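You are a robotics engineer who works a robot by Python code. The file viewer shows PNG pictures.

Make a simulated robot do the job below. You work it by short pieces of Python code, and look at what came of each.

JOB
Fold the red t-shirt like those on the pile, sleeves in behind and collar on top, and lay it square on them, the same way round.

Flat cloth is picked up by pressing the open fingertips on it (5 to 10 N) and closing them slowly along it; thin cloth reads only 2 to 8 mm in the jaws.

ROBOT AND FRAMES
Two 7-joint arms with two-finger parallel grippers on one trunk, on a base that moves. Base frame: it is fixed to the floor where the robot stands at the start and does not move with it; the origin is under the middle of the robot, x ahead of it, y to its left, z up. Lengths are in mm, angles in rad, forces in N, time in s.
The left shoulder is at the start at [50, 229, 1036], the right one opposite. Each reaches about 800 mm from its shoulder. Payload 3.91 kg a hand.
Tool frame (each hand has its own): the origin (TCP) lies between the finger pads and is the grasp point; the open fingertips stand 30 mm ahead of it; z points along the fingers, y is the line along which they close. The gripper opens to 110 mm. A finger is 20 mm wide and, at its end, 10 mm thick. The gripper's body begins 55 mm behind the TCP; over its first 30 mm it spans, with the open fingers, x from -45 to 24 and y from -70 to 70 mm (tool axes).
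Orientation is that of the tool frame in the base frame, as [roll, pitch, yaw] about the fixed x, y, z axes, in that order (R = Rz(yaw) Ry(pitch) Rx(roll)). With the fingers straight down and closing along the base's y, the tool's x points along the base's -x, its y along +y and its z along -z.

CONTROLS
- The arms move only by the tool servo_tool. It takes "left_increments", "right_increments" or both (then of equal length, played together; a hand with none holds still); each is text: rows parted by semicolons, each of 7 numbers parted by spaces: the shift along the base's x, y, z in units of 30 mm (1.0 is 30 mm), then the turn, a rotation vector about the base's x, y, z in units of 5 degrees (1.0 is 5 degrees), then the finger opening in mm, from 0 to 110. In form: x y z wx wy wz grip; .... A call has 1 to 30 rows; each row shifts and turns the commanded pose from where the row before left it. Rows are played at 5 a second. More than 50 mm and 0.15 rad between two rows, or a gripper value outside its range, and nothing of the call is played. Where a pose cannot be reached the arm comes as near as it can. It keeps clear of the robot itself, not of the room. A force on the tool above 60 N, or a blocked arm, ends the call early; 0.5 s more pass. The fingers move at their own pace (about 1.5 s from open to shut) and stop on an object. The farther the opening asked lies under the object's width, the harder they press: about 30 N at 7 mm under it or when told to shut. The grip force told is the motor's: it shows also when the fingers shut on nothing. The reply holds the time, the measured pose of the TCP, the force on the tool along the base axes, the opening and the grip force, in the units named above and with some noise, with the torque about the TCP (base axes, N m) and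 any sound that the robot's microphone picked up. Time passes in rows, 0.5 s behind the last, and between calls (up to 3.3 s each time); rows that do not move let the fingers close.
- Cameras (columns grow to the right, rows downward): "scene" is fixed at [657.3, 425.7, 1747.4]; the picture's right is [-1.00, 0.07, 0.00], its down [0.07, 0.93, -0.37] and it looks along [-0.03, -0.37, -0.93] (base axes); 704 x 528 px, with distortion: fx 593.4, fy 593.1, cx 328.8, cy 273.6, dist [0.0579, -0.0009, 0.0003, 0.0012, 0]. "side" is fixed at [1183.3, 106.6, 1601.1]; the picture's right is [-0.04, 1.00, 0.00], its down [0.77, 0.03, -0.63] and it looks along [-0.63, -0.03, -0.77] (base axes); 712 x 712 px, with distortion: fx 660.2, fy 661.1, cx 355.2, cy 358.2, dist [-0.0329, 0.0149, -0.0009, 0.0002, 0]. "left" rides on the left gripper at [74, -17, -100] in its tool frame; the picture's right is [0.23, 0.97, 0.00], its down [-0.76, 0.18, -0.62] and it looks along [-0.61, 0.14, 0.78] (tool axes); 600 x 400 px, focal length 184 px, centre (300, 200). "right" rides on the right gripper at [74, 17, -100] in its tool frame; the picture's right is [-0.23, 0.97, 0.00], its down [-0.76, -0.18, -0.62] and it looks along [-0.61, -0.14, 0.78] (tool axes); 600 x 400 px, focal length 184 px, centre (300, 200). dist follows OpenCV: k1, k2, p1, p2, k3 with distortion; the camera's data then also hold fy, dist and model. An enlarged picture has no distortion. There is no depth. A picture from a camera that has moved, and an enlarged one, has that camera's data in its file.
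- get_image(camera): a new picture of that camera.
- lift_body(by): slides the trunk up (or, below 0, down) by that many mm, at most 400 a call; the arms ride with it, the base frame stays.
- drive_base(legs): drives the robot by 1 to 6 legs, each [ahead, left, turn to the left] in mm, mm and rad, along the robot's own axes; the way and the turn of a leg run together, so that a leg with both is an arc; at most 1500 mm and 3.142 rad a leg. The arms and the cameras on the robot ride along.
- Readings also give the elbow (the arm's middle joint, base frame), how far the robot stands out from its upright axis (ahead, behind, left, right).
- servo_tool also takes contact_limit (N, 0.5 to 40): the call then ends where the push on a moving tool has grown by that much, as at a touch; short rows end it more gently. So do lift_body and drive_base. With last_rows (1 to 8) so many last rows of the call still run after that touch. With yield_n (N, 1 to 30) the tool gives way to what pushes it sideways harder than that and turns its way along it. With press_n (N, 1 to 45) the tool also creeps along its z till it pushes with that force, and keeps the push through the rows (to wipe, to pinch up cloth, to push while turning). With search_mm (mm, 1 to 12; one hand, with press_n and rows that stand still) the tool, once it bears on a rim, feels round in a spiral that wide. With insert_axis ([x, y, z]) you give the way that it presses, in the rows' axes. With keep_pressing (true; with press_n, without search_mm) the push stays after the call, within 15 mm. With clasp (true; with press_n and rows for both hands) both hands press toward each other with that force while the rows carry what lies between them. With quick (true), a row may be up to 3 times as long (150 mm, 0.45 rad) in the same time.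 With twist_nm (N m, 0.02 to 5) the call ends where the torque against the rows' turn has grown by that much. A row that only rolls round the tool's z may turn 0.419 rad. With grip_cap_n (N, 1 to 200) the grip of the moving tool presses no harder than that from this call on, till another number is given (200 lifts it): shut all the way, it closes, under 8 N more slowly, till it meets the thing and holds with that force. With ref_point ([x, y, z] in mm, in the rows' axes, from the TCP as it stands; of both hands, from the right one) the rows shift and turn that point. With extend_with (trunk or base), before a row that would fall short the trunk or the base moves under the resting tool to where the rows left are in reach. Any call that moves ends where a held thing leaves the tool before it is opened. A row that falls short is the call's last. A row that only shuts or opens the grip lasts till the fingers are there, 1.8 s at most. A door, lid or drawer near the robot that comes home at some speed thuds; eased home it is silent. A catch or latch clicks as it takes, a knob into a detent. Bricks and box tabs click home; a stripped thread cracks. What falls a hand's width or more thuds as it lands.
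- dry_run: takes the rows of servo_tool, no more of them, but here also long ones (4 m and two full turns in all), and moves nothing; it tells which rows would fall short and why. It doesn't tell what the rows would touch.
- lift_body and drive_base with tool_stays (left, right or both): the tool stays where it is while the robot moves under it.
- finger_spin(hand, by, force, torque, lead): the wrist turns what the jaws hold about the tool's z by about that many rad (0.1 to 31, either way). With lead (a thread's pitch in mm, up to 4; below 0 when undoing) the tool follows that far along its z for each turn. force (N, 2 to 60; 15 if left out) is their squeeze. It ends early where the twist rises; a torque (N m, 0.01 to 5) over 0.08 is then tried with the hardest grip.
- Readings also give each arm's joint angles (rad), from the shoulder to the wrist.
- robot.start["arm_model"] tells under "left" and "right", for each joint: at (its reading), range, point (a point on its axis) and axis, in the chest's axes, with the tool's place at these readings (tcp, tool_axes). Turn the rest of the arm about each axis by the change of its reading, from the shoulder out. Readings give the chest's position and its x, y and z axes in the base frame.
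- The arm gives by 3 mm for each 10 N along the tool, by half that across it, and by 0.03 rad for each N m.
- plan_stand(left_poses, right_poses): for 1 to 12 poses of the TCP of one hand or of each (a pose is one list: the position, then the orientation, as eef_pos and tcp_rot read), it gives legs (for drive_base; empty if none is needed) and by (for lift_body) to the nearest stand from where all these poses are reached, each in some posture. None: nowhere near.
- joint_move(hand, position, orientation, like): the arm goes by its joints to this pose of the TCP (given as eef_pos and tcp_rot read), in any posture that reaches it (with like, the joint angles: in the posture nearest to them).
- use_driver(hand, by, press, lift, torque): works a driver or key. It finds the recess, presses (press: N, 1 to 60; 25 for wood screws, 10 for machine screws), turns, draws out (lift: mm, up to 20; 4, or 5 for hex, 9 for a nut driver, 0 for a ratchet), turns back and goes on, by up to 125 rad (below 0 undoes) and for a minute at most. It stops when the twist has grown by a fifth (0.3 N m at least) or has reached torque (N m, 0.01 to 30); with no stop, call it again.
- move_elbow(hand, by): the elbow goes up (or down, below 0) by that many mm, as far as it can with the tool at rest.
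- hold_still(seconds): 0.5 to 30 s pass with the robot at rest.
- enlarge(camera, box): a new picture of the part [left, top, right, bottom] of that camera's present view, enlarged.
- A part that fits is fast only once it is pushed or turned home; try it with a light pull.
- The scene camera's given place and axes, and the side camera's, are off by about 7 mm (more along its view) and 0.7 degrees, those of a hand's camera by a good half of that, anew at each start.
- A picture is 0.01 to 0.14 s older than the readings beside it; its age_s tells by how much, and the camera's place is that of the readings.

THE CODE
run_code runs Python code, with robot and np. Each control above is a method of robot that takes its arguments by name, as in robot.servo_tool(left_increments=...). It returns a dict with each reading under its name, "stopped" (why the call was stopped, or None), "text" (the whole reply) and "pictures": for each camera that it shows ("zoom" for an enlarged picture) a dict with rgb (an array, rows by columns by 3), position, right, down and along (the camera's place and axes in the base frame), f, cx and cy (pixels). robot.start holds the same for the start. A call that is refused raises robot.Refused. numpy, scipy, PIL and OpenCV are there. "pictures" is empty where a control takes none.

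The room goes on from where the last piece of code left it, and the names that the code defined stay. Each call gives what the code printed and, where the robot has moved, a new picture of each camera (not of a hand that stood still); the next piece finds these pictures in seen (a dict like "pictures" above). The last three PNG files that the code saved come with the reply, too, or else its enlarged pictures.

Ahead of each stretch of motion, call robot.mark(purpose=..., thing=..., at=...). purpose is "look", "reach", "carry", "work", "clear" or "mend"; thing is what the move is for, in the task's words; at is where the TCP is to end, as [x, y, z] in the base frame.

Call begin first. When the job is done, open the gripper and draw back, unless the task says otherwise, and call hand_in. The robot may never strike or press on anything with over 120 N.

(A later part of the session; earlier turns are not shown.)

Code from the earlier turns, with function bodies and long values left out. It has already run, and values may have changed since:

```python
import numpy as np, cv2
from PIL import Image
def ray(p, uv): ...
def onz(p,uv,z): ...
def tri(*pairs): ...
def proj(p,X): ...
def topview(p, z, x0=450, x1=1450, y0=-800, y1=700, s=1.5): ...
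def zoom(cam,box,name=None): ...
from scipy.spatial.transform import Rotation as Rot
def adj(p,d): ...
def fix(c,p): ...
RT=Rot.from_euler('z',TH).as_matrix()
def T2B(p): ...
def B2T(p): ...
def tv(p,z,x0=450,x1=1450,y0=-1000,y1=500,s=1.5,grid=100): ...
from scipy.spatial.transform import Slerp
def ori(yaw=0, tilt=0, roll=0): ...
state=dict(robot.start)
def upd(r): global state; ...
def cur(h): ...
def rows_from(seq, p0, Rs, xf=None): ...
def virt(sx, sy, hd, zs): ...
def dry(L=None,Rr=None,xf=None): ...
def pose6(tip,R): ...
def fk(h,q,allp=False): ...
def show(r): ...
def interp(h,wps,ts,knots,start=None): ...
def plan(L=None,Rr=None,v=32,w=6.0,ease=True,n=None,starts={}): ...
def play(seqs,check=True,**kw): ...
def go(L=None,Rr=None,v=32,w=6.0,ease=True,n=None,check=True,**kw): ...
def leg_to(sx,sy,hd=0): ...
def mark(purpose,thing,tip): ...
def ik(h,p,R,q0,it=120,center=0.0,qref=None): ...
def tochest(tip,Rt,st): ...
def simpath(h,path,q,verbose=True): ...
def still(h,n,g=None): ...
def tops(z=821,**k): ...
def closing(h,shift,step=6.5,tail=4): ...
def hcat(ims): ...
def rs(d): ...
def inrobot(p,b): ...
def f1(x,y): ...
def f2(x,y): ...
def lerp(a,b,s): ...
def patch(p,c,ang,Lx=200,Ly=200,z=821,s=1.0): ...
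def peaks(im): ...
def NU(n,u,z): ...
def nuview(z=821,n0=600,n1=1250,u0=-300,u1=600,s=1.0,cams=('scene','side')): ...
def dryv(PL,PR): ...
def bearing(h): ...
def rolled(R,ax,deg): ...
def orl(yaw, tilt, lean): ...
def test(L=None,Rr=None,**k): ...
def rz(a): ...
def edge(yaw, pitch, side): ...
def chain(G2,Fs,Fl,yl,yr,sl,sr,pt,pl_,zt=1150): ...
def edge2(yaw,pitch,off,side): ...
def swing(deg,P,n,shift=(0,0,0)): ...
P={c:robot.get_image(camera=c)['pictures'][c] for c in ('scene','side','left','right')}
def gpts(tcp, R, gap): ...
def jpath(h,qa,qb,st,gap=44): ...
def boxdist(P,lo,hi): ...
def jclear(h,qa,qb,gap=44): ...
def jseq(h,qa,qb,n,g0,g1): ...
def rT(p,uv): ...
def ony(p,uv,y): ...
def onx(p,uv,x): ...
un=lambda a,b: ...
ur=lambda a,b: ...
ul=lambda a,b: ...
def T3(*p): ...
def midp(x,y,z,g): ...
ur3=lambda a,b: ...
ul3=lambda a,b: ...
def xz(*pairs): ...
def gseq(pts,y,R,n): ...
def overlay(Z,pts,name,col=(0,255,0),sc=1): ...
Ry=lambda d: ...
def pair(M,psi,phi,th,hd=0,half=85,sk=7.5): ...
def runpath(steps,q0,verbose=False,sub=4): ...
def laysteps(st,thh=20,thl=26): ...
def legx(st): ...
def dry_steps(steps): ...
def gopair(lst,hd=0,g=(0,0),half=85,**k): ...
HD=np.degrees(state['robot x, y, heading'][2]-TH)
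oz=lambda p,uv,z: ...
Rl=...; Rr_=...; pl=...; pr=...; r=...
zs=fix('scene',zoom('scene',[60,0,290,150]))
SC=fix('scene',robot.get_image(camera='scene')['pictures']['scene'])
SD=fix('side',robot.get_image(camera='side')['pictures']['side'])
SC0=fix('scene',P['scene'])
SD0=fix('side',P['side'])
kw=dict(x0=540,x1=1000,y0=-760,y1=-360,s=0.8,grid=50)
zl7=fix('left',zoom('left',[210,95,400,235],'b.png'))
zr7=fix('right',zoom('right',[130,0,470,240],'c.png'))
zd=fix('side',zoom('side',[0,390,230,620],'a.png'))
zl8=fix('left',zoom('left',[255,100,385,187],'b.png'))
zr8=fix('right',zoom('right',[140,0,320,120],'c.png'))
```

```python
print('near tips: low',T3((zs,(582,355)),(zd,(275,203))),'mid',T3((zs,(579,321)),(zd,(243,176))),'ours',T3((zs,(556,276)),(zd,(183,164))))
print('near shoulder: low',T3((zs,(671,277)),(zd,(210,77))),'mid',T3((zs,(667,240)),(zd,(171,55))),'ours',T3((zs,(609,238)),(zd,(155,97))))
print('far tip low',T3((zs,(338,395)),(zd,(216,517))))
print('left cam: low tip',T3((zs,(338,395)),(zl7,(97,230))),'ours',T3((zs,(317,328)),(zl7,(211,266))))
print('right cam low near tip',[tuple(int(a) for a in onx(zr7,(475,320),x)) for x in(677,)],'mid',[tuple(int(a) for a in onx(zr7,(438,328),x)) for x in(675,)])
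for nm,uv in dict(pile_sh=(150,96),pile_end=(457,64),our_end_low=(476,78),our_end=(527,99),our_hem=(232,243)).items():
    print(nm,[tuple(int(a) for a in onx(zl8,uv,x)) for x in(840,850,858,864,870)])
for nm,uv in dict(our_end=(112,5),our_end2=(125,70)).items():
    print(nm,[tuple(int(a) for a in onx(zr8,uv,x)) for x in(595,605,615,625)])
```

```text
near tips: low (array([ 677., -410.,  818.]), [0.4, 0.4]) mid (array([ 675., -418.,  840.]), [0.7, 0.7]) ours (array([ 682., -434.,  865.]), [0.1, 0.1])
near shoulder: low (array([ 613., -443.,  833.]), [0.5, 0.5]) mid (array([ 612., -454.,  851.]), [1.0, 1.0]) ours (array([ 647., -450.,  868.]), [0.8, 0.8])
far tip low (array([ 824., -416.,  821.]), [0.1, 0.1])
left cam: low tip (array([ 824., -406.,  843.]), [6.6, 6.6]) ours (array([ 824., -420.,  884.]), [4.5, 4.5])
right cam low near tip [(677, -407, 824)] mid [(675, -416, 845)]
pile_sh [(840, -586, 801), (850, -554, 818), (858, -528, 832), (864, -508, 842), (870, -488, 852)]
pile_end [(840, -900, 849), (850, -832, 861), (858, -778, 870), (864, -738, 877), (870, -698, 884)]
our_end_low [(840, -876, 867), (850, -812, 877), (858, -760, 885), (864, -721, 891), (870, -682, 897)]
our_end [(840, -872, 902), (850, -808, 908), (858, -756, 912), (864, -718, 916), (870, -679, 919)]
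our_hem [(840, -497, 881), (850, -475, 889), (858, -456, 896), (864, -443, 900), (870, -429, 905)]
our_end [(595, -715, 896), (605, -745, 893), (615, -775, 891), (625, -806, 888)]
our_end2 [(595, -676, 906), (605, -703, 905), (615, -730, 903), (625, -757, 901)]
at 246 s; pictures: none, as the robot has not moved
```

```python
cp=B2T(state['chest position']);S3=(cp[0],cp[1],HD,cp[2])
pl,Rl=cur('left');pr,Rr_=cur('right')
PLo=edge2(-90,70,0,1);PRo=ori(-2,8);PRf=ori(0.8,8)
slr=Slerp([0,1],Rot.from_matrix([Rr_,PRo]));sll=Slerp([0,1],Rot.from_matrix([Rl,PLo]))
print(np.degrees(Rot.from_matrix(PRo@Rr_.T).magnitude()))
WL=[((815,-395,910),sll(0.4).as_matrix(),30),((745,-380,875),sll(0.9).as_matrix(),12),((732,-385,839),PLo,12)]
WR=[((578,-490,918),slr(0.4).as_matrix(),60),((562,-585,885),slr(0.92).as_matrix(),90),((577,-595,830),PRo,90)]
simpath('left',[('now',pl,Rl,S3)]+[(str(i),w[0],w[1],S3) for i,w in enumerate(WL)]+[('end',(766,-452,839),PLo,S3)],np.array(state['left_joint angles']))
simpath('right',[('now',pr,Rr_,S3)]+[(str(i),w[0],w[1],S3) for i,w in enumerate(WR)]+[('end',(642,-640,830),PRf,S3)],np.array(state['right_joint angles']))
test(WL+[((766,-452,839),PLo,12)],WR+[((642,-640,830),PRf,90)],v=28,w=6)
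s=plan(WL,WR,v=28,w=6)
for h in s:
    for tip,R,g in s[h][::2]:
        G=gpts(tip-30*R[:,2],R,g);print(h,'fingers',G[0].round(0),G[1].round(0),'body minz',G[2:,2].min().round(0))
```

```text
67.03197943039925
  now      [ 1.54  1.77 -2.01  2.09  2.12 -0.12 -2.37] err 0 0.00 elb [ 808.   46. 1136.]
  0        [ 1.02  1.8  -1.4   2.28  1.32 -0.43 -1.42] err 0 0.00 elb [ 809.   42. 1173.]
  1        [ 1.01  1.57 -1.3   2.41  1.16 -0.99 -1.1 ] err 0 0.00 elb [ 840.  -11. 1137.]
  2        [ 0.94  1.44 -1.32  2.36  1.07 -1.06 -1.03] err 0 0.00 elb [ 849.  -41. 1112.]
  end      [ 1.01  1.25 -1.28  2.1   1.16 -1.13 -1.16] err 0 0.00 elb [ 857.  -93. 1087.]
  now      [ 0.8  -0.11 -1.63  1.89 -0.37 -1.84  0.09] err 0 0.00 elb [ 293. -509.  929.]
  0        [ 0.56 -0.16 -1.14  2.04 -0.19 -2.01 -0.23] err 0 0.00 elb [ 279. -459.  890.]
  1        [ 1.2   0.21 -1.27  1.65  1.09 -1.66  0.22] err 0 0.00 elb [ 236. -617. 1037.]
  2        [ 1.32  0.18 -1.54  1.44  1.3  -1.38  0.2 ] err 0 0.00 elb [ 248. -623. 1067.]
  end      [ 1.38 -0.06 -1.58  0.93  1.43 -1.32 -0.12] err 0 0.00 elb [ 317. -591. 1084.]
18 every row is in reach
left fingers [ 855. -400.  882.] [ 857. -432.  938.] body minz 890.0
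left fingers [ 840. -389.  886.] [ 842. -424.  934.] body minz 902.0
left fingers [ 821. -380.  891.] [ 822. -415.  929.] body minz 915.0
left fingers [ 800. -373.  893.] [ 800. -408.  923.] body minz 927.0
left fingers [ 775. -368.  887.] [ 775. -401.  909.] body minz 929.0
left fingers [ 752. -365.  875.] [ 753. -396.  891.] body minz 926.0
left fingers [ 738. -367.  854.] [ 738. -396.  866.] body minz 912.0
left fingers [ 732. -370.  834.] [ 732. -400.  844.] body minz 895.0
right fingers [ 620. -481.  935.] [ 618. -449.  876.] body minz 875.0
right fingers [ 600. -494.  942.] [ 597. -449.  886.] body minz 901.0
right fingers [ 584. -514.  943.] [ 579. -455.  892.] body minz 925.0
right fingers [ 575. -543.  938.] [ 570. -469.  895.] body minz 945.0
right fingers [ 568. -588.  924.] [ 564. -498.  892.] body minz 956.0
right fingers [ 563. -629.  902.] [ 562. -524.  884.] body minz 959.0
right fingers [ 566. -646.  865.] [ 568. -536.  860.] body minz 940.0
right fingers [ 575. -650.  830.] [ 579. -540.  830.] body minz 911.0
at 246 s; pictures: scene, side
```

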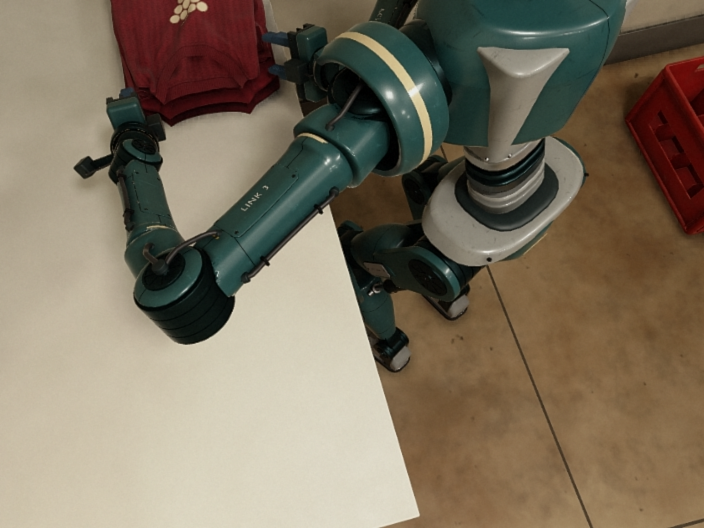

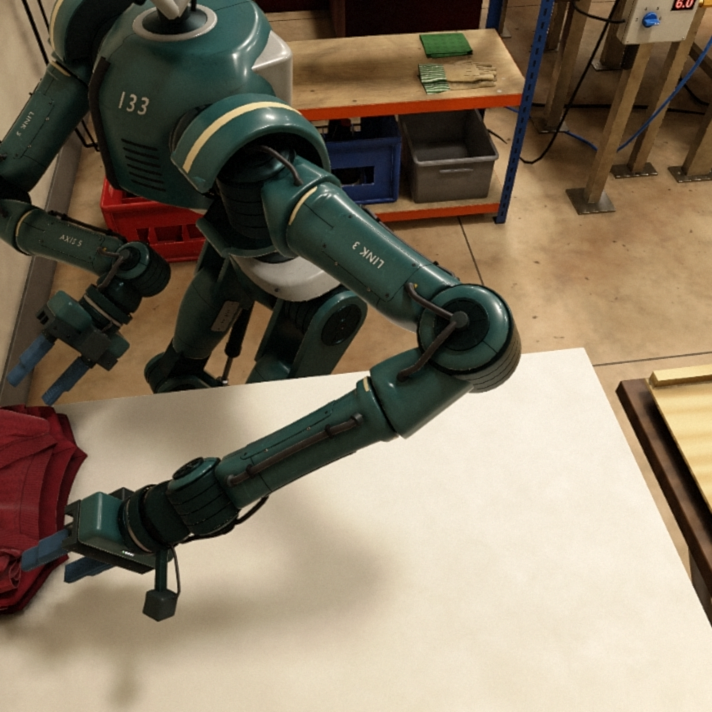

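```python
WL=[((815,-395,910),sll(0.4).as_matrix(),30),((745,-378,878),sll(0.9).as_matrix(),14),((732,-384,841),PLo,14)]
WR=[((578,-515,918),slr(0.35).as_matrix(),60),((562,-588,885),slr(0.92).as_matrix(),90),((576,-595,830),PRo,90)]
mark('mend','pile of t-shirts, back to its place',(642,-640,830))
r=go(WL,WR,v=24,w=5.5)
zs2=fix('scene',zoom('scene',[60,0,320,170],'a.png'))
```

```text
t 249.6 stopped: None
  left tip [ 732.8 -384.1  841.3] z [ 0.   -0.34 -0.94] y [ 0.   -0.94  0.34] F [-0.2  0.  -0.4] gap 13.6 gf 0.2 q [ 0.89  1.44 -1.25  2.37  1.07 -1.08 -1.04] elb [ 848.  -39. 1111.]
  right tip [ 576.  -595.5  829.6] z [ 0.14  0.   -0.99] y [0.04 1.   0.01] F [0.2 0.5 0.3] gap 90.4 gf 0.0 q [ 1.    0.11 -1.11  1.44  0.94 -1.68  0.05] elb [ 252. -585.  984.]
  base [ 323.3 -194.8] -63.2 chest z 1143.0 out [530.0, 300.0, 600.0, 320.0]
at 250 s; pictures: scene, right, left, side, a.png
```

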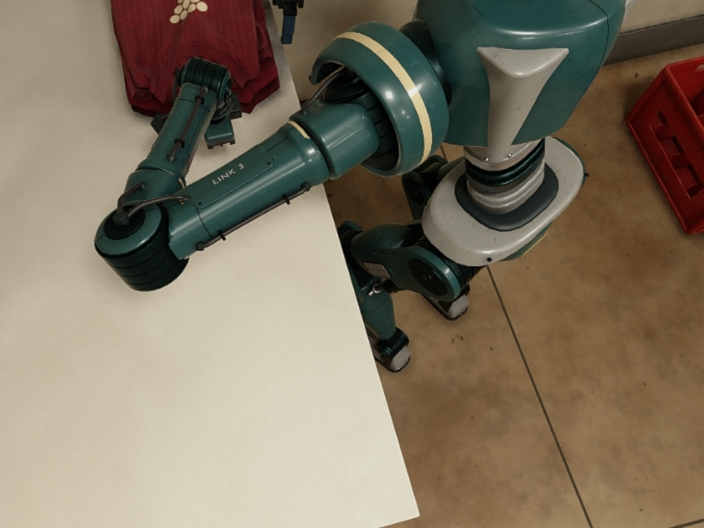

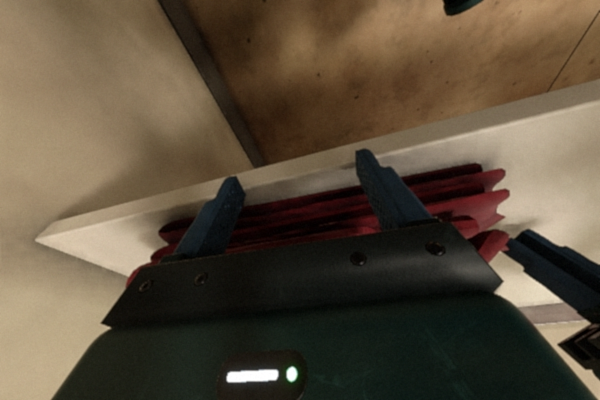

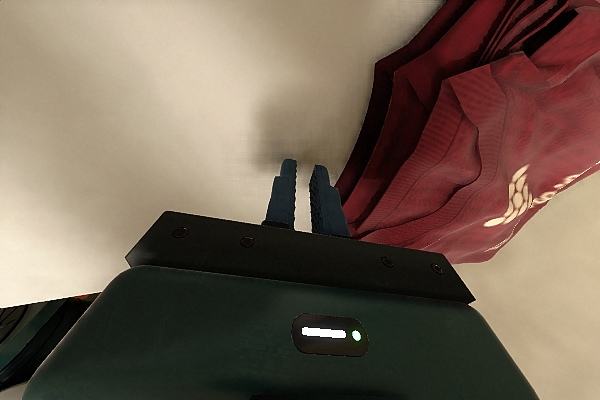

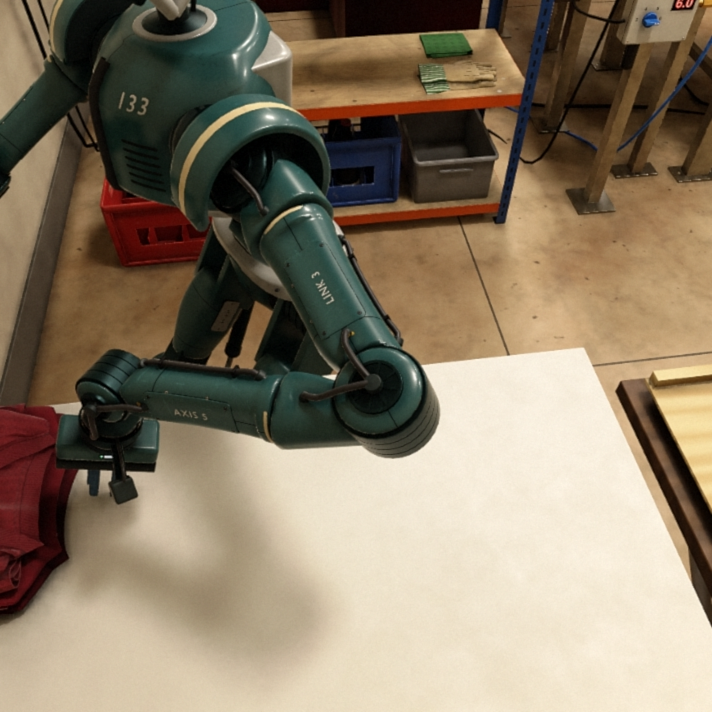

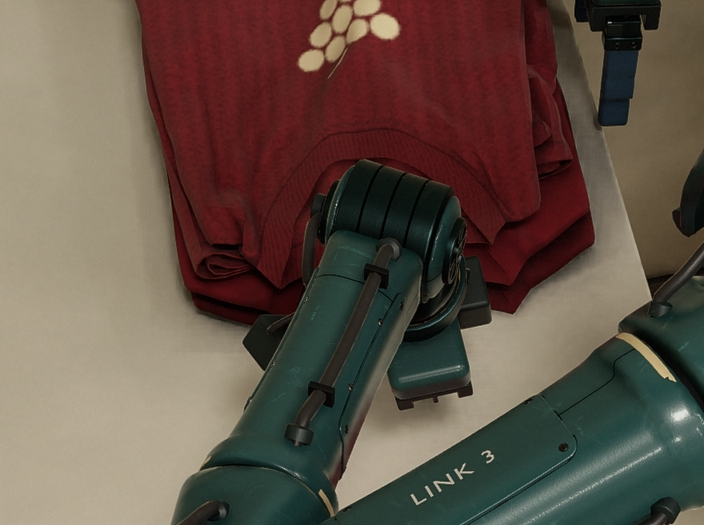

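```python
LC=fix('left',robot.get_image(camera='left')['pictures']['left']);RC=fix('right',robot.get_image(camera='right')['pictures']['right'])
print('R fingertip true',[oz(zs2,(613,125),z) for z in(826,830)],'told',cur('right')[0]+50*cur('right')[1][:,1])
print('near edge by right cam',[oz(RC,uv,821) for uv in((476,163),(400,176),(300,194),(165,222))])
print('table edge by right cam',[oz(RC,uv,821) for uv in((550,94),(300,170),(100,219))])
print('collar by left cam',[oz(LC,uv,828) for uv in((375,63),(369,110),(355,150),(340,180))])
print('near edge by scene',[oz(zs2,uv,833) for uv in((594,241),(580,160),(562,90))],[oz(zs2,uv,851) for uv in((590,208),(560,90),(548,10))])
zoom('right',[100,150,340,310],'a.png')
```

```text
R fingertip true [(575, -549, 826), (576, -545, 830)] told [ 577.74351437 -545.48325699  829.92057087]
near edge by right cam [(616, -447, 821), (612, -510, 821), (607, -602, 821), (604, -751, 821)]
table edge by right cam [(568, -422, 821), (579, -595, 821), (579, -808, 821)]
collar by left cam [(812, -427, 828), (783, -438, 828), (748, -442, 828), (714, -439, 828)]
near edge by scene [(612, -446, 833), (606, -517, 833), (605, -583, 833)] [(611, -459, 851), (608, -566, 851), (601, -641, 851)]
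at 250 s; pictures: a.png
```

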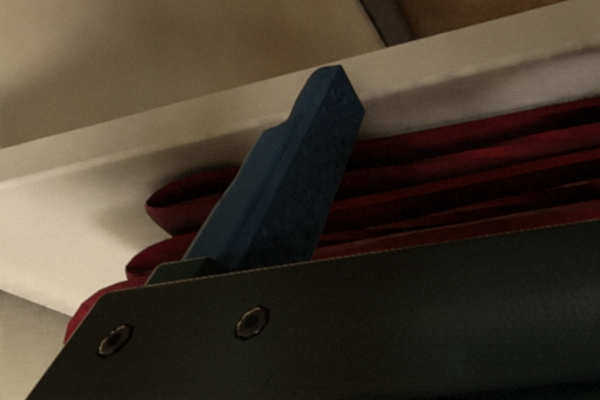

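```python
zr9=fix('right',robot.enlarge(camera='right',box=[100,150,340,310])['pictures']['zoom'])
for nm,uv in dict(low=(147,203),mid=(127,272),ours=(66,335)).items(): print(nm,[tuple(int(a) for a in onx(zr9,uv,x)) for x in(597,602,607,615)])
pl,Rl=cur('left');pr,Rr_=cur('right')
PRm=ori(-2.2,6);PRf=ori(0.6,6)
r=go([(pl+[1,-19,-1],PLo,14),(pl+[35,-65,-1],PLo,14)],[((594.5,-597,829),PRm,90),((638,-643,829),PRf,90)],v=7,contact_limit=8)
zs2=fix('scene',zoom('scene',[60,0,320,170],'a.png'));zd2=fix('side',zoom('side',[0,390,230,620],'b.png'))
```

```text
low [(597, -743, 839), (602, -750, 834), (607, -758, 829), (615, -770, 821)]
mid [(597, -734, 869), (602, -741, 865), (607, -748, 862), (615, -759, 856)]
ours [(597, -745, 888), (602, -752, 886), (607, -760, 883), (615, -772, 879)]
t 252.9 stopped: stopped in row 11 (left hand): the force on the tool changed by as much as was asked; the commanded pose now lies on the row's line, as far along as the tool got
  left tip [ 749.2 -435.5  841.6] z [-0.01 -0.34 -0.94] y [-0.   -0.94  0.34] F [ 0.4 -0.7  0.8] gap 13.6 gf 0.5 q [ 0.94  1.28 -1.22  2.19  1.14 -1.15 -1.12] elb [ 855.  -81. 1086.]
  right tip [ 625.  -618.6  830. ] z [ 0.11 -0.01 -0.99] y [ 0.    1.   -0.01] F [-0.3  0.3  0.9] gap 90.4 gf 0.1 q [ 1.1  -0.07 -1.12  1.09  0.94 -1.62 -0.1 ] elb [ 306. -571. 1012.]
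  base [ 323.4 -194.8] -63.2 chest z 1143.0 out [580.0, 300.0, 590.0, 300.0]
clock: 252.9
left_eef_pos: [814.3, -281.8, 869.8]
left_tcp_rot: [2.794, 0.005, 0.178]
left_force: [0.5, -0.6, 0.8]
left_wrist_torque: [-0.08, -0.06, 0.05]
left_finger_gap: 13.6
left_finger_force: 0.5
left_joint angles: [0.939, 1.281, -1.215, 2.187, 1.138, -1.148, -1.117]
left_elbow: [855.0, 75.8, 1085.8]
right_eef_pos: [723.9, -495.0, 859.8]
right_tcp_rot: [-3.136, 0.108, -2.962]
right_force: [-0.3, 0.2, 0.9]
right_wrist_torque: [-0.04, -0.03, -0.01]
right_finger_gap: 90.4
right_finger_force: 0.1
right_joint angles: [1.103, -0.066, -1.124, 1.094, 0.937, -1.625, -0.098]
right_elbow: [405.0, -506.2, 1012.1]
left joints allow a turn about the tool's z of: [1.92, -4.189]
right joints allow a turn about the tool's z of: [3.316, -2.967]
trunk travel left (down, up): [-363.0, 140.0]
robot x, y, heading: [353.4, -132.7, -0.92]
stands out: [580.0, 300.0, 590.0, 300.0]
chest position: [356.6, -128.9, 1143.0]
chest axes: [[0.6076, -0.7942, 0.0], [0.7942, 0.6076, 0.0], [0.0, 0.0, 1.0]]
stops so far: 1
stopped in row 11 (left hand): the force on the tool changed by as much as was asked; the commanded pose now lies on the row's line, as far along as the tool got
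at 253 s; pictures: scene, right, left, side, a.png, b.png
```

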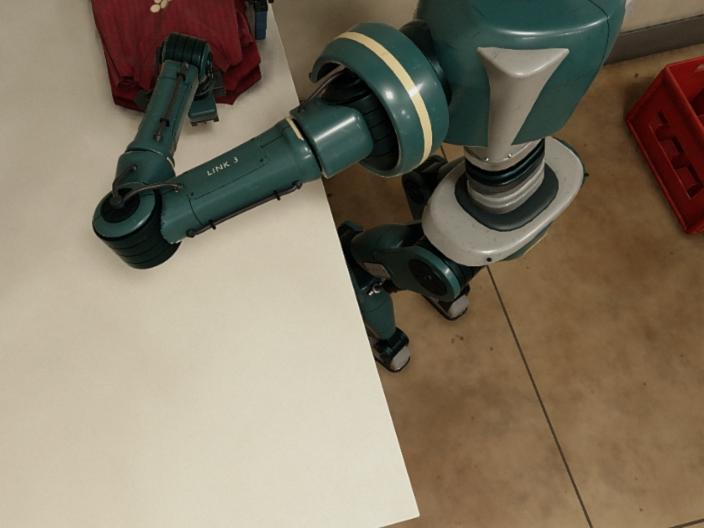

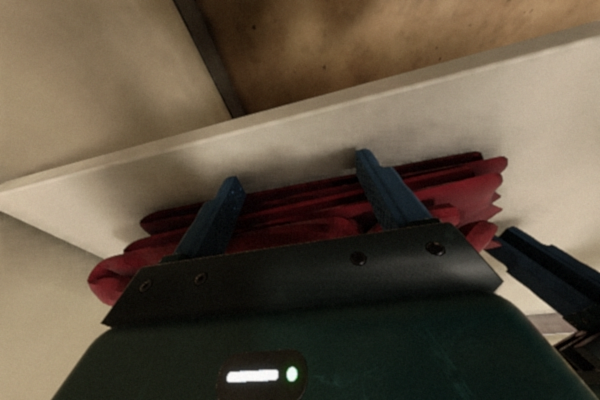

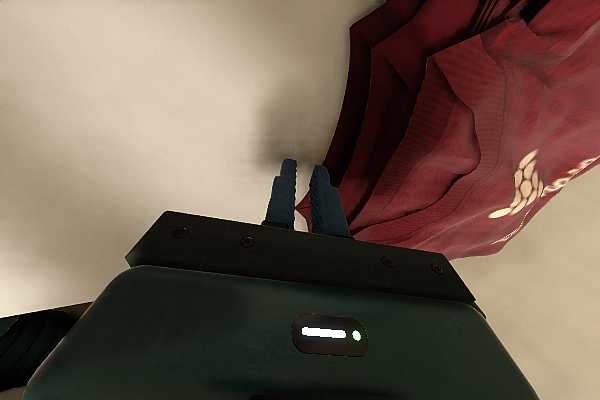

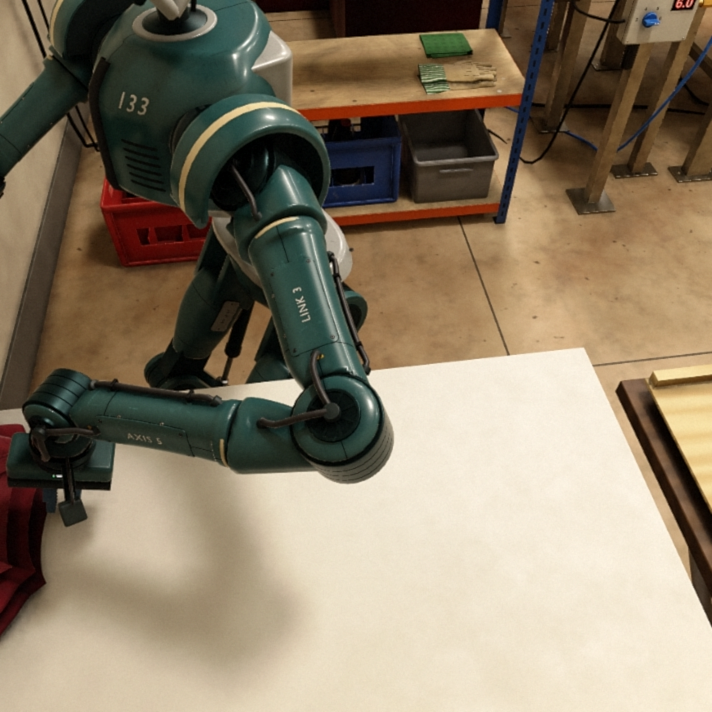

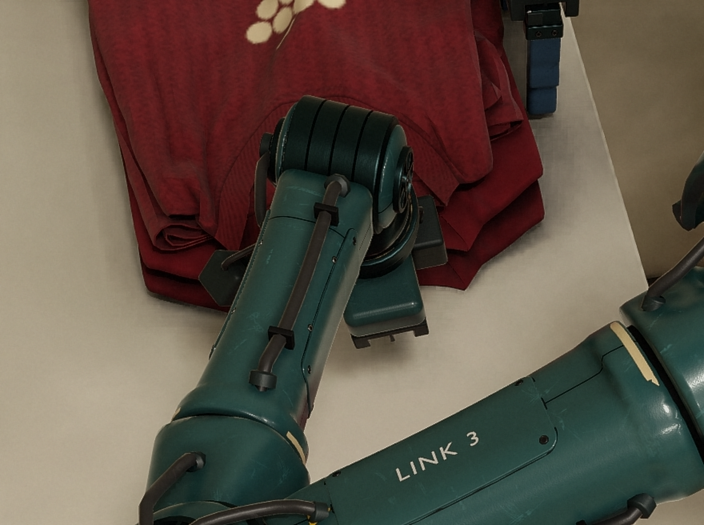

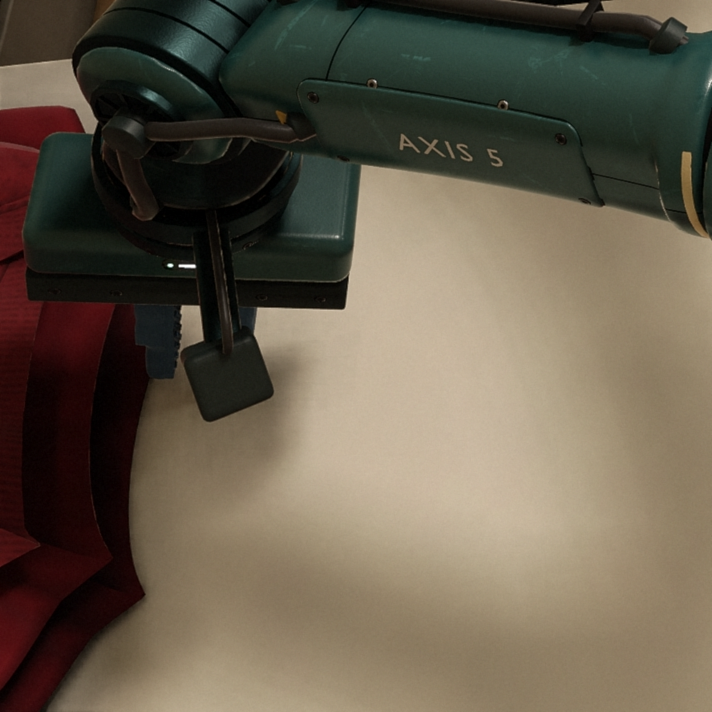

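```python
print('near low tip',oz(zs2,(465,290),818),'(was 711,-461)','near shoulder',oz(zs2,(543,215),833),'far shoulder',oz(zs2,(147,290),833))
print('far low tip',oz(zd2,(145,596),821),'(was 858,-461)','mid',oz(zd2,(112,562),842),'ours',oz(zd2,(39,545),866))
print('near edge',[oz(zs2,uv,851) for uv in((542,172),(520,100),(503,10))])
zr9=fix('right',zoom('right',[60,170,300,330],'a.png'))
z0=fix('scene',P['scene'])
print('orig',oz(z0,(227,97),818),oz(z0,(149,111),820),oz(z0,(255,69),833))
SC=fix('scene',robot.get_image(camera='scene')['pictures']['scene'])
kw=dict(x0=540,x1=1000,y0=-760,y1=-360,s=0.8,grid=50)
Image.fromarray(np.hstack([tv(SC0,830,**kw),tv(SC,830,**kw)])).save('b.png')
```

```text
near low tip (706, -439, 818) (was 711,-461) near shoulder (641, -476, 833) far shoulder (915, -479, 833)
far low tip (853, -439, 821) (was 858,-461) mid (847, -444, 842) ours (847, -462, 866)
near edge [(636, -497, 851), (638, -563, 851), (633, -649, 851)]
orig (712, -459, 818) (859, -460, 820) (648, -498, 833)
at 253 s; pictures: a.png, b.png
```

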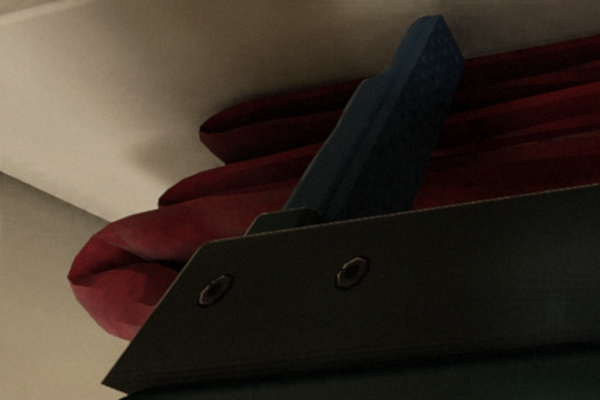

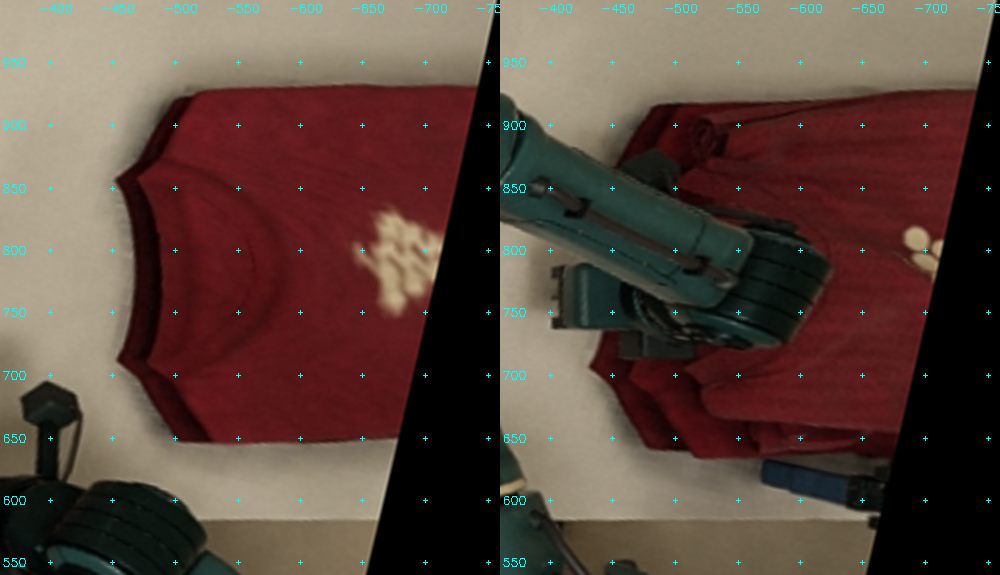

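```python
for nm,uv in dict(low=(200,130),mid=(159,202),ours=(68,280)).items(): print(nm,[tuple(int(a) for a in onx(zr9,uv,x)) for x in(630,636,642,650,660)])
zr10=fix('right',robot.enlarge(camera='right',box=[100,150,340,310])['pictures']['zoom'])
# the same three ends from the earlier view, moved along with the pile
RCprev=RC
mv=np.array([39.,-29,0])
def shifted(p,d):
    q=dict(p);q['position']=np.array(p['position'])+RT@d;return q
for nm,a,b in (('low',(158.8,231.2),(200,130)),('mid',(150.8,258.8),(159,202)),('ours',(126.4,284),(68,280))):
    print(nm,T3((shifted(RCprev,mv),a),(zr9,b)))
```

```text
low [(630, -762, 846), (636, -773, 839), (642, -783, 832), (650, -797, 823), (660, -815, 812)]
mid [(630, -757, 875), (636, -767, 870), (642, -777, 865), (650, -791, 858), (660, -808, 850)]
ours [(630, -769, 896), (636, -780, 893), (642, -791, 889), (650, -806, 885), (660, -824, 879)]
low (array([ 634., -769.,  841.]), [0.4, 0.4])
mid (array([ 623., -744.,  880.]), [1.3, 1.3])
ours (array([ 611., -735.,  905.]), [2.8, 2.8])
at 253 s; pictures: 405_zoom.png
```

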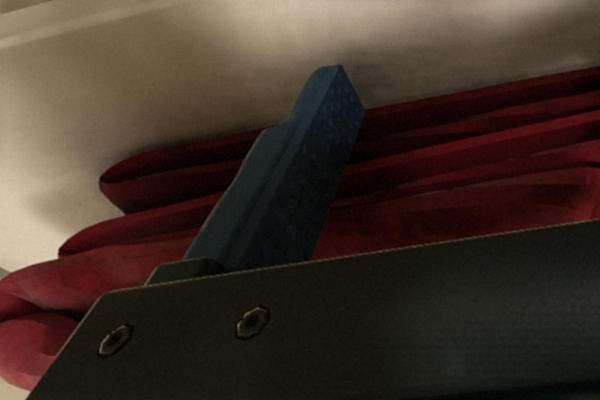

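```python
zl9=fix('left',zoom('left',[230,110,380,230],'a.png'))
LC2=fix('left',robot.get_image(camera='left')['pictures']['left'])
Image.fromarray(cv2.resize(LC2['rgb'],None,fx=2,fy=2,interpolation=cv2.INTER_CUBIC)).save('b.png')
print('far low tip, left cam + side',T3((LC2,(351,27)),(zd2,(145,596))),[oz(LC2,(351,27),z) for z in(820,826,832,838)])
print('front fingertip by side cam',[tuple(int(a) for a in onx(zd2,(160,378),x)) for x in(765,770,775,780)])
print(show(robot.hold_still(seconds=0.5))['left_mean force'])
```

```text
far low tip, left cam + side (array([ 845., -453.,  810.]), [8.9, 8.9]) [(842, -457, 820), (841, -453, 826), (840, -450, 832), (839, -446, 838)]
front fingertip by side cam [(765, -442, 832), (770, -438, 841), (775, -434, 850), (780, -430, 859)]
t 253.4 stopped: None
  left tip [ 749.  -435.4  841.3] z [-0.01 -0.34 -0.94] y [-0.   -0.94  0.34] F [-0.3 -0.8  1.4] gap 13.6 gf 0.6 q [ 0.94  1.28 -1.22  2.19  1.14 -1.14 -1.12] elb [ 855.  -81. 1086.]
  right tip [ 625.  -618.5  829.2] z [ 0.11 -0.01 -0.99] y [ 0.    1.   -0.01] F [-0.1  0.2  1. ] gap 90.4 gf 0.1 q [ 1.1  -0.07 -1.12  1.09  0.94 -1.62 -0.1 ] elb [ 306. -571. 1012.]
  base [ 323.3 -194.8] -63.2 chest z 1143.0 out [580.0, 300.0, 590.0, 300.0]
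[0.24, -0.24, 1.23]
at 253 s; pictures: scene, side, a.png, b.png
```

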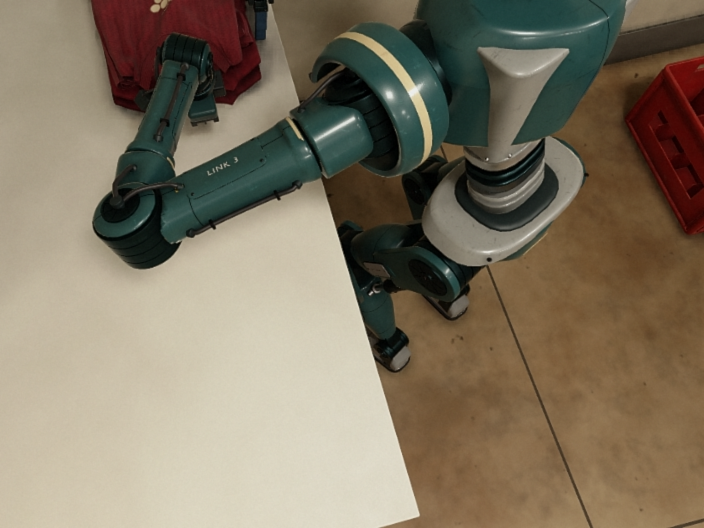

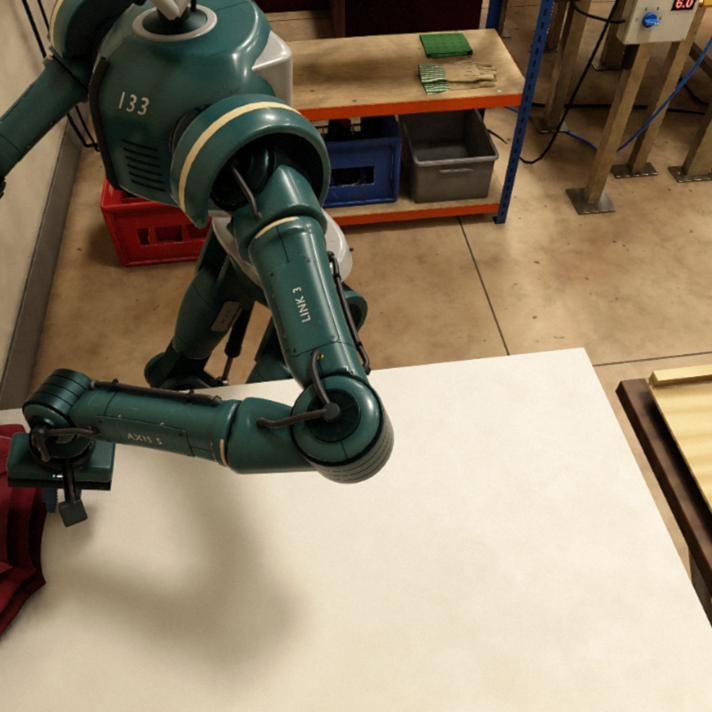

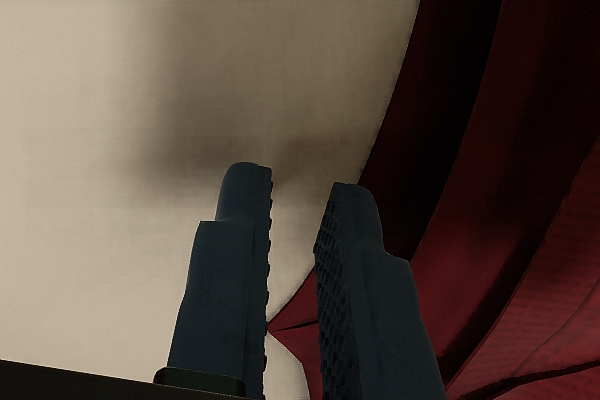

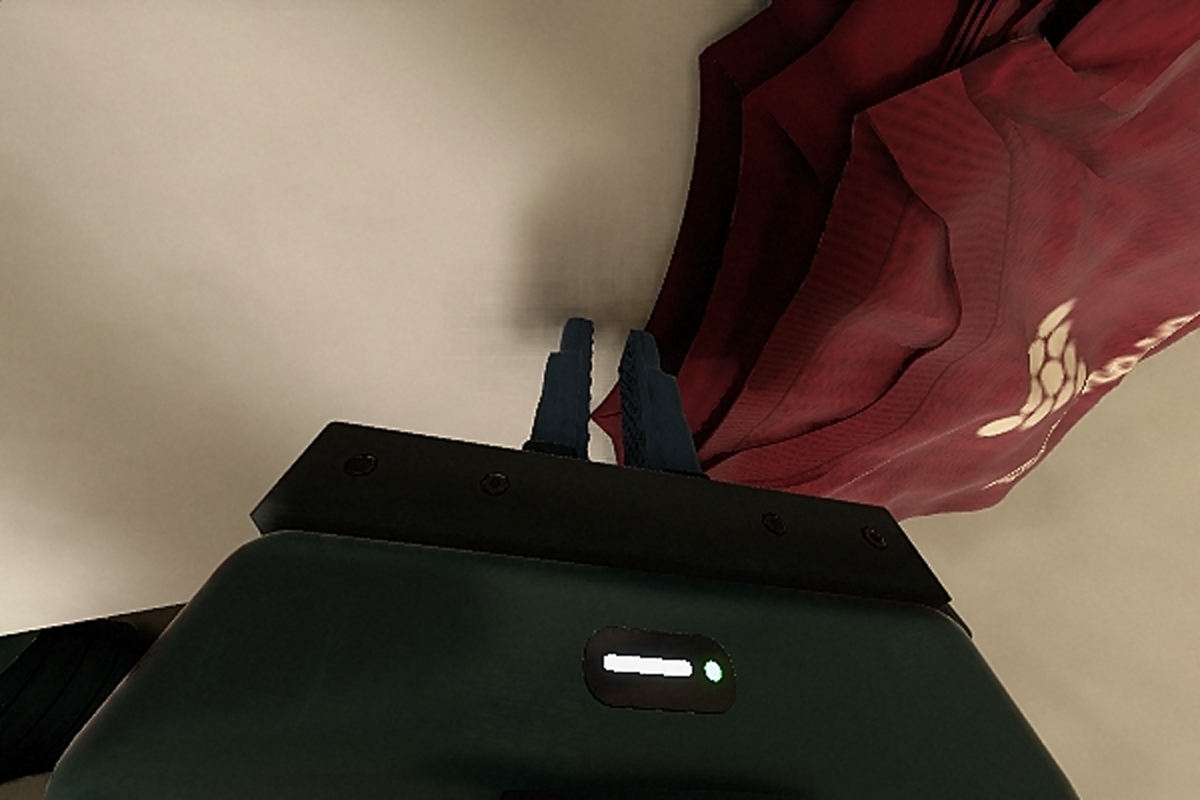

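```python
for z in(815,820,825,830,835):
    a=B2T(onz(LC2,(351,27),z));b=B2T(onz(zl9,(268,328),z));print(z,a.round(0),b.round(0),np.linalg.norm(a-b).round(1))
pl,Rl=cur('left');pr,Rr_=cur('right')
PRt=ori(0,32);PL2=edge2(-90,80,0,1)
WR=[((617,-616,880),ori(0,10),80),((660,-618,925),ori(0,20),66),((760,-620,922),PRt,60),((781,-620,898),PRt,60)]
WL=[(pl+[0,5,0.5],PLo,14),(pl+[3,10,0],PLo,14),(pl+[8,12,-5],PL2,14),(pl+[10,11,-8],PL2,14)]
simpath('right',[('now',pr,Rr_,S3)]+[(str(i),w[0],w[1],S3) for i,w in enumerate(WR)]+[('end',(782,-620,868),PRt,S3)],np.array(state['right_joint angles']))
test(WL+[(pl+[10,-20,-8],PL2,14)],WR+[((782,-620,868),PRt,60)],v=22)
```

```text
815 [ 842. -459.  815.] [ 680. -455.  815.] 162.3
820 [ 842. -457.  820.] [ 685. -453.  820.] 156.7
825 [ 841. -454.  825.] [ 690. -450.  825.] 151.0
830 [ 840. -451.  830.] [ 695. -447.  830.] 145.4
835 [ 840. -448.  835.] [ 700. -444.  835.] 139.8
  now      [ 1.22 -0.03 -1.32  1.09  1.14 -1.52 -0.04] err 0 0.00 elb [ 302. -587. 1041.]
  0        [ 1.41  0.08 -1.5   1.26  1.39 -1.41  0.07] err 0 0.00 elb [ 278. -616. 1097.]
  1        [ 1.51  0.07 -1.51  1.24  1.47 -1.25  0.07] err 0 0.00 elb [ 284. -617. 1124.]
  2        [ 1.46 -0.18 -1.49  0.84  1.47 -1.02 -0.1 ] err 0 0.00 elb [ 346. -574. 1111.]
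  3        [ 1.42 -0.3  -1.5   0.62  1.51 -0.98 -0.22] err 0 0.00 elb [ 374. -546. 1102.]
  end      [ 1.37 -0.33 -1.51  0.55  1.5  -0.93 -0.27] err 0 0.00 elb [ 378. -537. 1087.]
15 every row is in reach
at 253 s; pictures: scene, side
```

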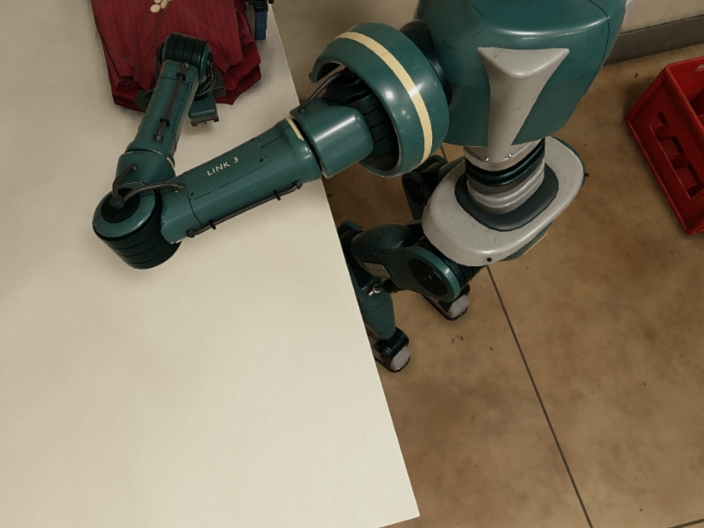

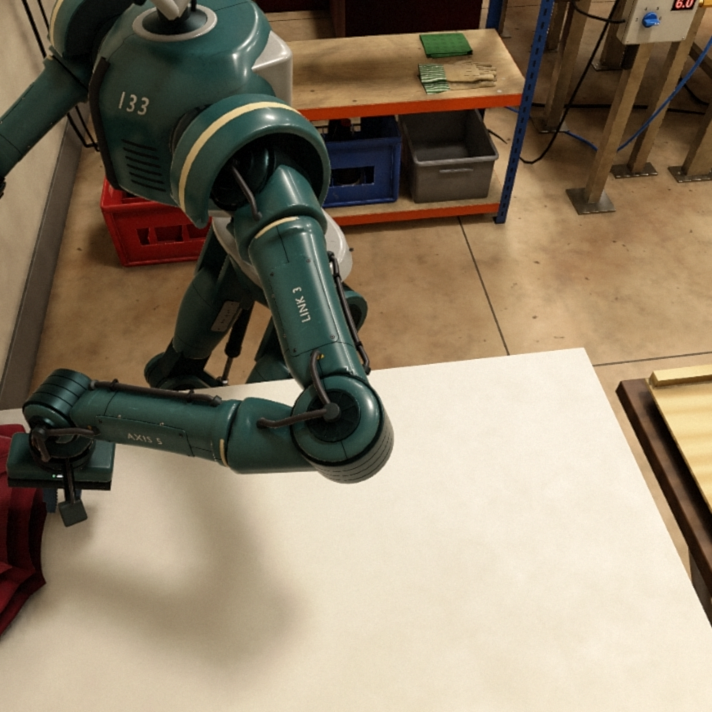

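```python
PRt=ori(0,35)
WR=[((617,-616,880),ori(0,10),80),((660,-618,925),ori(0,22),66),((755,-620,924),PRt,60),((777,-620,902),PRt,60)]
WL=[(pl+[0,4,0],PLo,14),(pl+[5,7,-1],PLo,14),(np.array([764,-430,836]),PL2,14),(np.array([766,-431,835]),PL2,14)]
mark('mend','red t-shirt, square on the pile',(778,-620,845))
r=go(WL,WR,v=22)
if r is not None and not r['stopped']:
    r=go(None,[((778,-620,860),PRt,60)],v=4,ease=False,contact_limit=3.5)
zs2=fix('scene',zoom('scene',[60,0,320,170],'a.png'))
```

```text
t 257.1 stopped: None
  left tip [ 763.6 -430.8  839.3] z [-0.   -0.18 -0.98] y [ 0.   -0.98  0.18] F [-5.1  3.2  9.3] gap 13.6 gf 0.1 q [ 1.    1.2  -1.21  2.07  1.24 -1.34 -1.18] elb [ 856. -105. 1078.]
  right tip [ 777.8 -619.5  902.3] z [ 0.57  0.   -0.82] y [-0.  1. -0.] F [-0.3  0.3  0.8] gap 60.0 gf 0.1 q [ 1.19 -0.31 -0.94  0.74  0.92 -1.15 -0.27] elb [ 367. -535. 1046.]
  base [ 323.3 -194.8] -63.2 chest z 1143.1 out [630.0, 300.0, 580.0, 300.0]
t 259.6 stopped: stopped in row 10 (right hand): the force on the tool changed by as much as was asked; the commanded pose now lies on the row's line, as far along as the tool got
  left tip [ 763.7 -430.4  839.8] z [-0.   -0.18 -0.98] y [-0.   -0.98  0.18] F [-2.1  2.1  2.3] gap 13.6 gf 0.1 q [ 1.    1.2  -1.21  2.08  1.24 -1.34 -1.19] elb [ 856. -105. 1078.]
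  right tip [ 778.7 -620.3  874.4] z [ 0.57 -0.   -0.82] y [-0.  1. -0.] F [-0.2  0.4  3.5] gap 60.0 gf 0.1 q [ 1.15 -0.32 -0.95  0.7   0.91 -1.1  -0.3 ] elb [ 368. -529. 1035.]
  base [ 323.3 -194.8] -63.2 chest z 1143.0 out [630.0, 300.0, 580.0, 300.0]
clock: 259.6
left_eef_pos: [828.4, -278.8, 869.3]
left_tcp_rot: [2.956, 0.004, 0.181]
left_force: [-2.4, 1.7, 2.3]
left_wrist_torque: [-0.07, 0.0, -0.03]
left_finger_gap: 13.6
left_finger_force: 0.1
left_joint angles: [0.995, 1.203, -1.206, 2.075, 1.244, -1.339, -1.189]
left_elbow: [861.0, 52.9, 1078.0]
right_eef_pos: [861.7, -471.3, 899.0]
right_tcp_rot: [-3.136, 0.609, -2.953]
right_force: [-0.3, 0.4, 3.5]
right_wrist_torque: [-0.18, 0.02, -0.07]
right_finger_gap: 60.0
right_finger_force: 0.1
right_joint angles: [1.15, -0.318, -0.948, 0.698, 0.906, -1.098, -0.304]
right_elbow: [458.1, -453.0, 1035.0]
right joints allow a turn about the tool's z of: [2.094, -2.793]
trunk travel left (down, up): [-363.0, 140.0]
robot x, y, heading: [353.3, -132.7, -0.92]
stands out: [630.0, 300.0, 580.0, 300.0]
chest position: [355.7, -128.6, 1143.0]
chest axes: [[0.6077, -0.7942, 0.0007], [0.7942, 0.6077, 0.0003], [-0.0007, 0.0004, 1.0]]
stops so far: 1
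stopped in row 10 (right hand): the force on the tool changed by as much as was asked; the commanded pose now lies on the row's line, as far along as the tool got
at 260 s; pictures: scene, right, left, side, a.png
```

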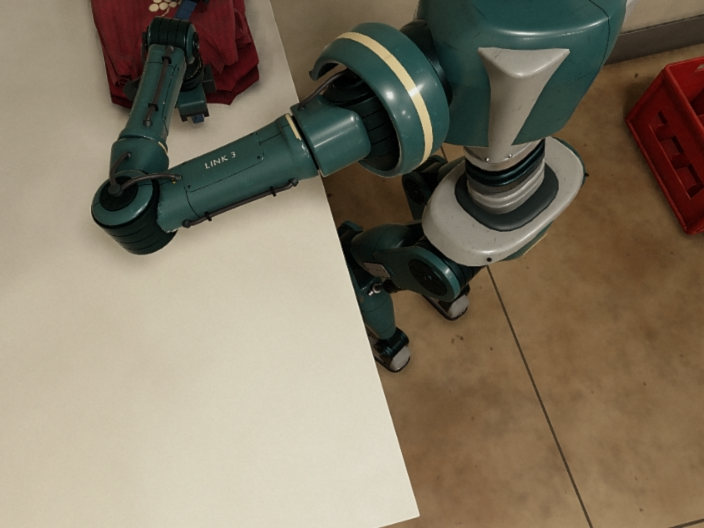

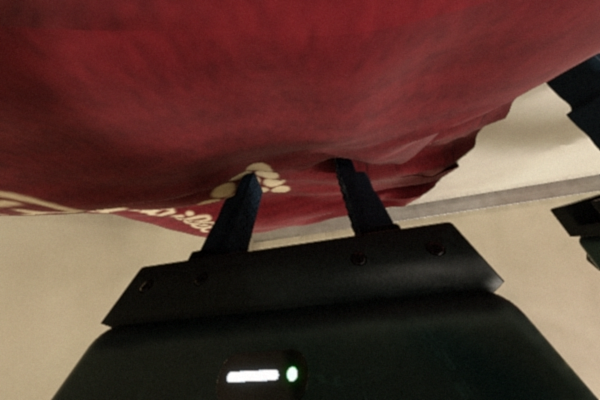

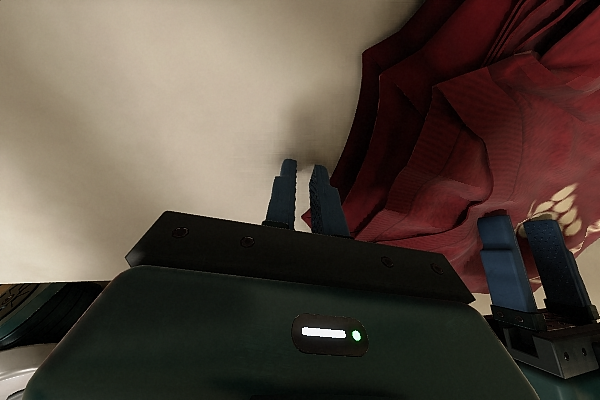

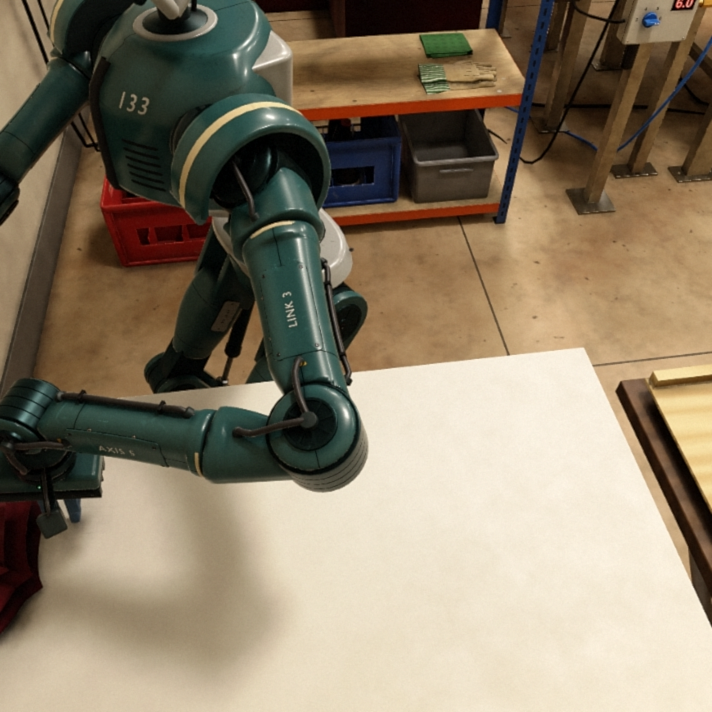

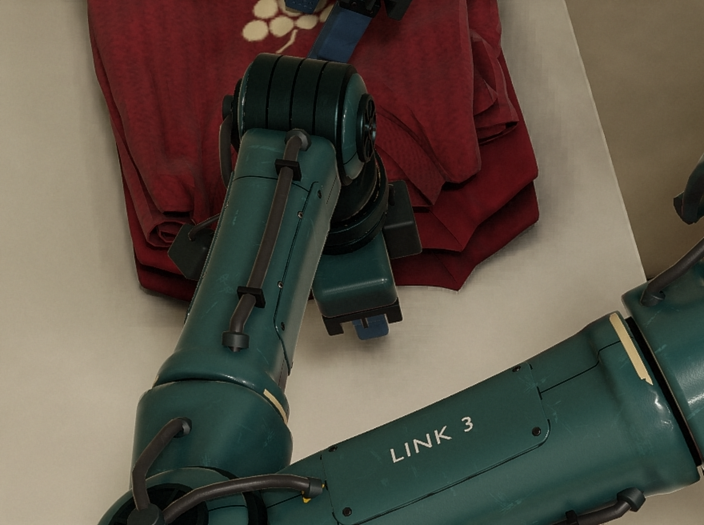

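```python
zd2=fix('side',zoom('side',[0,440,160,600],'a.png'));zs3=fix('scene',zoom('scene',[150,70,250,145],'b.png'));zl9=fix('left',zoom('left',[240,120,360,200],'c.png'))
p,R=cur('left');print(p-R[:,1]*17,p+R[:,1]*17)
print('near low tip',oz(zs2,(458,290),818),'near shoulder',oz(zs2,(538,217),833),'far shoulder',oz(zs2,(141,286),833))
```

```text
[ 763.72327557 -413.72469561  836.67845542] [ 763.6815392  -447.14079906  842.95239265]
near low tip (711, -440, 818) near shoulder (645, -475, 833) far shoulder (919, -483, 833)
at 260 s; pictures: a.png, b.png, c.png
```

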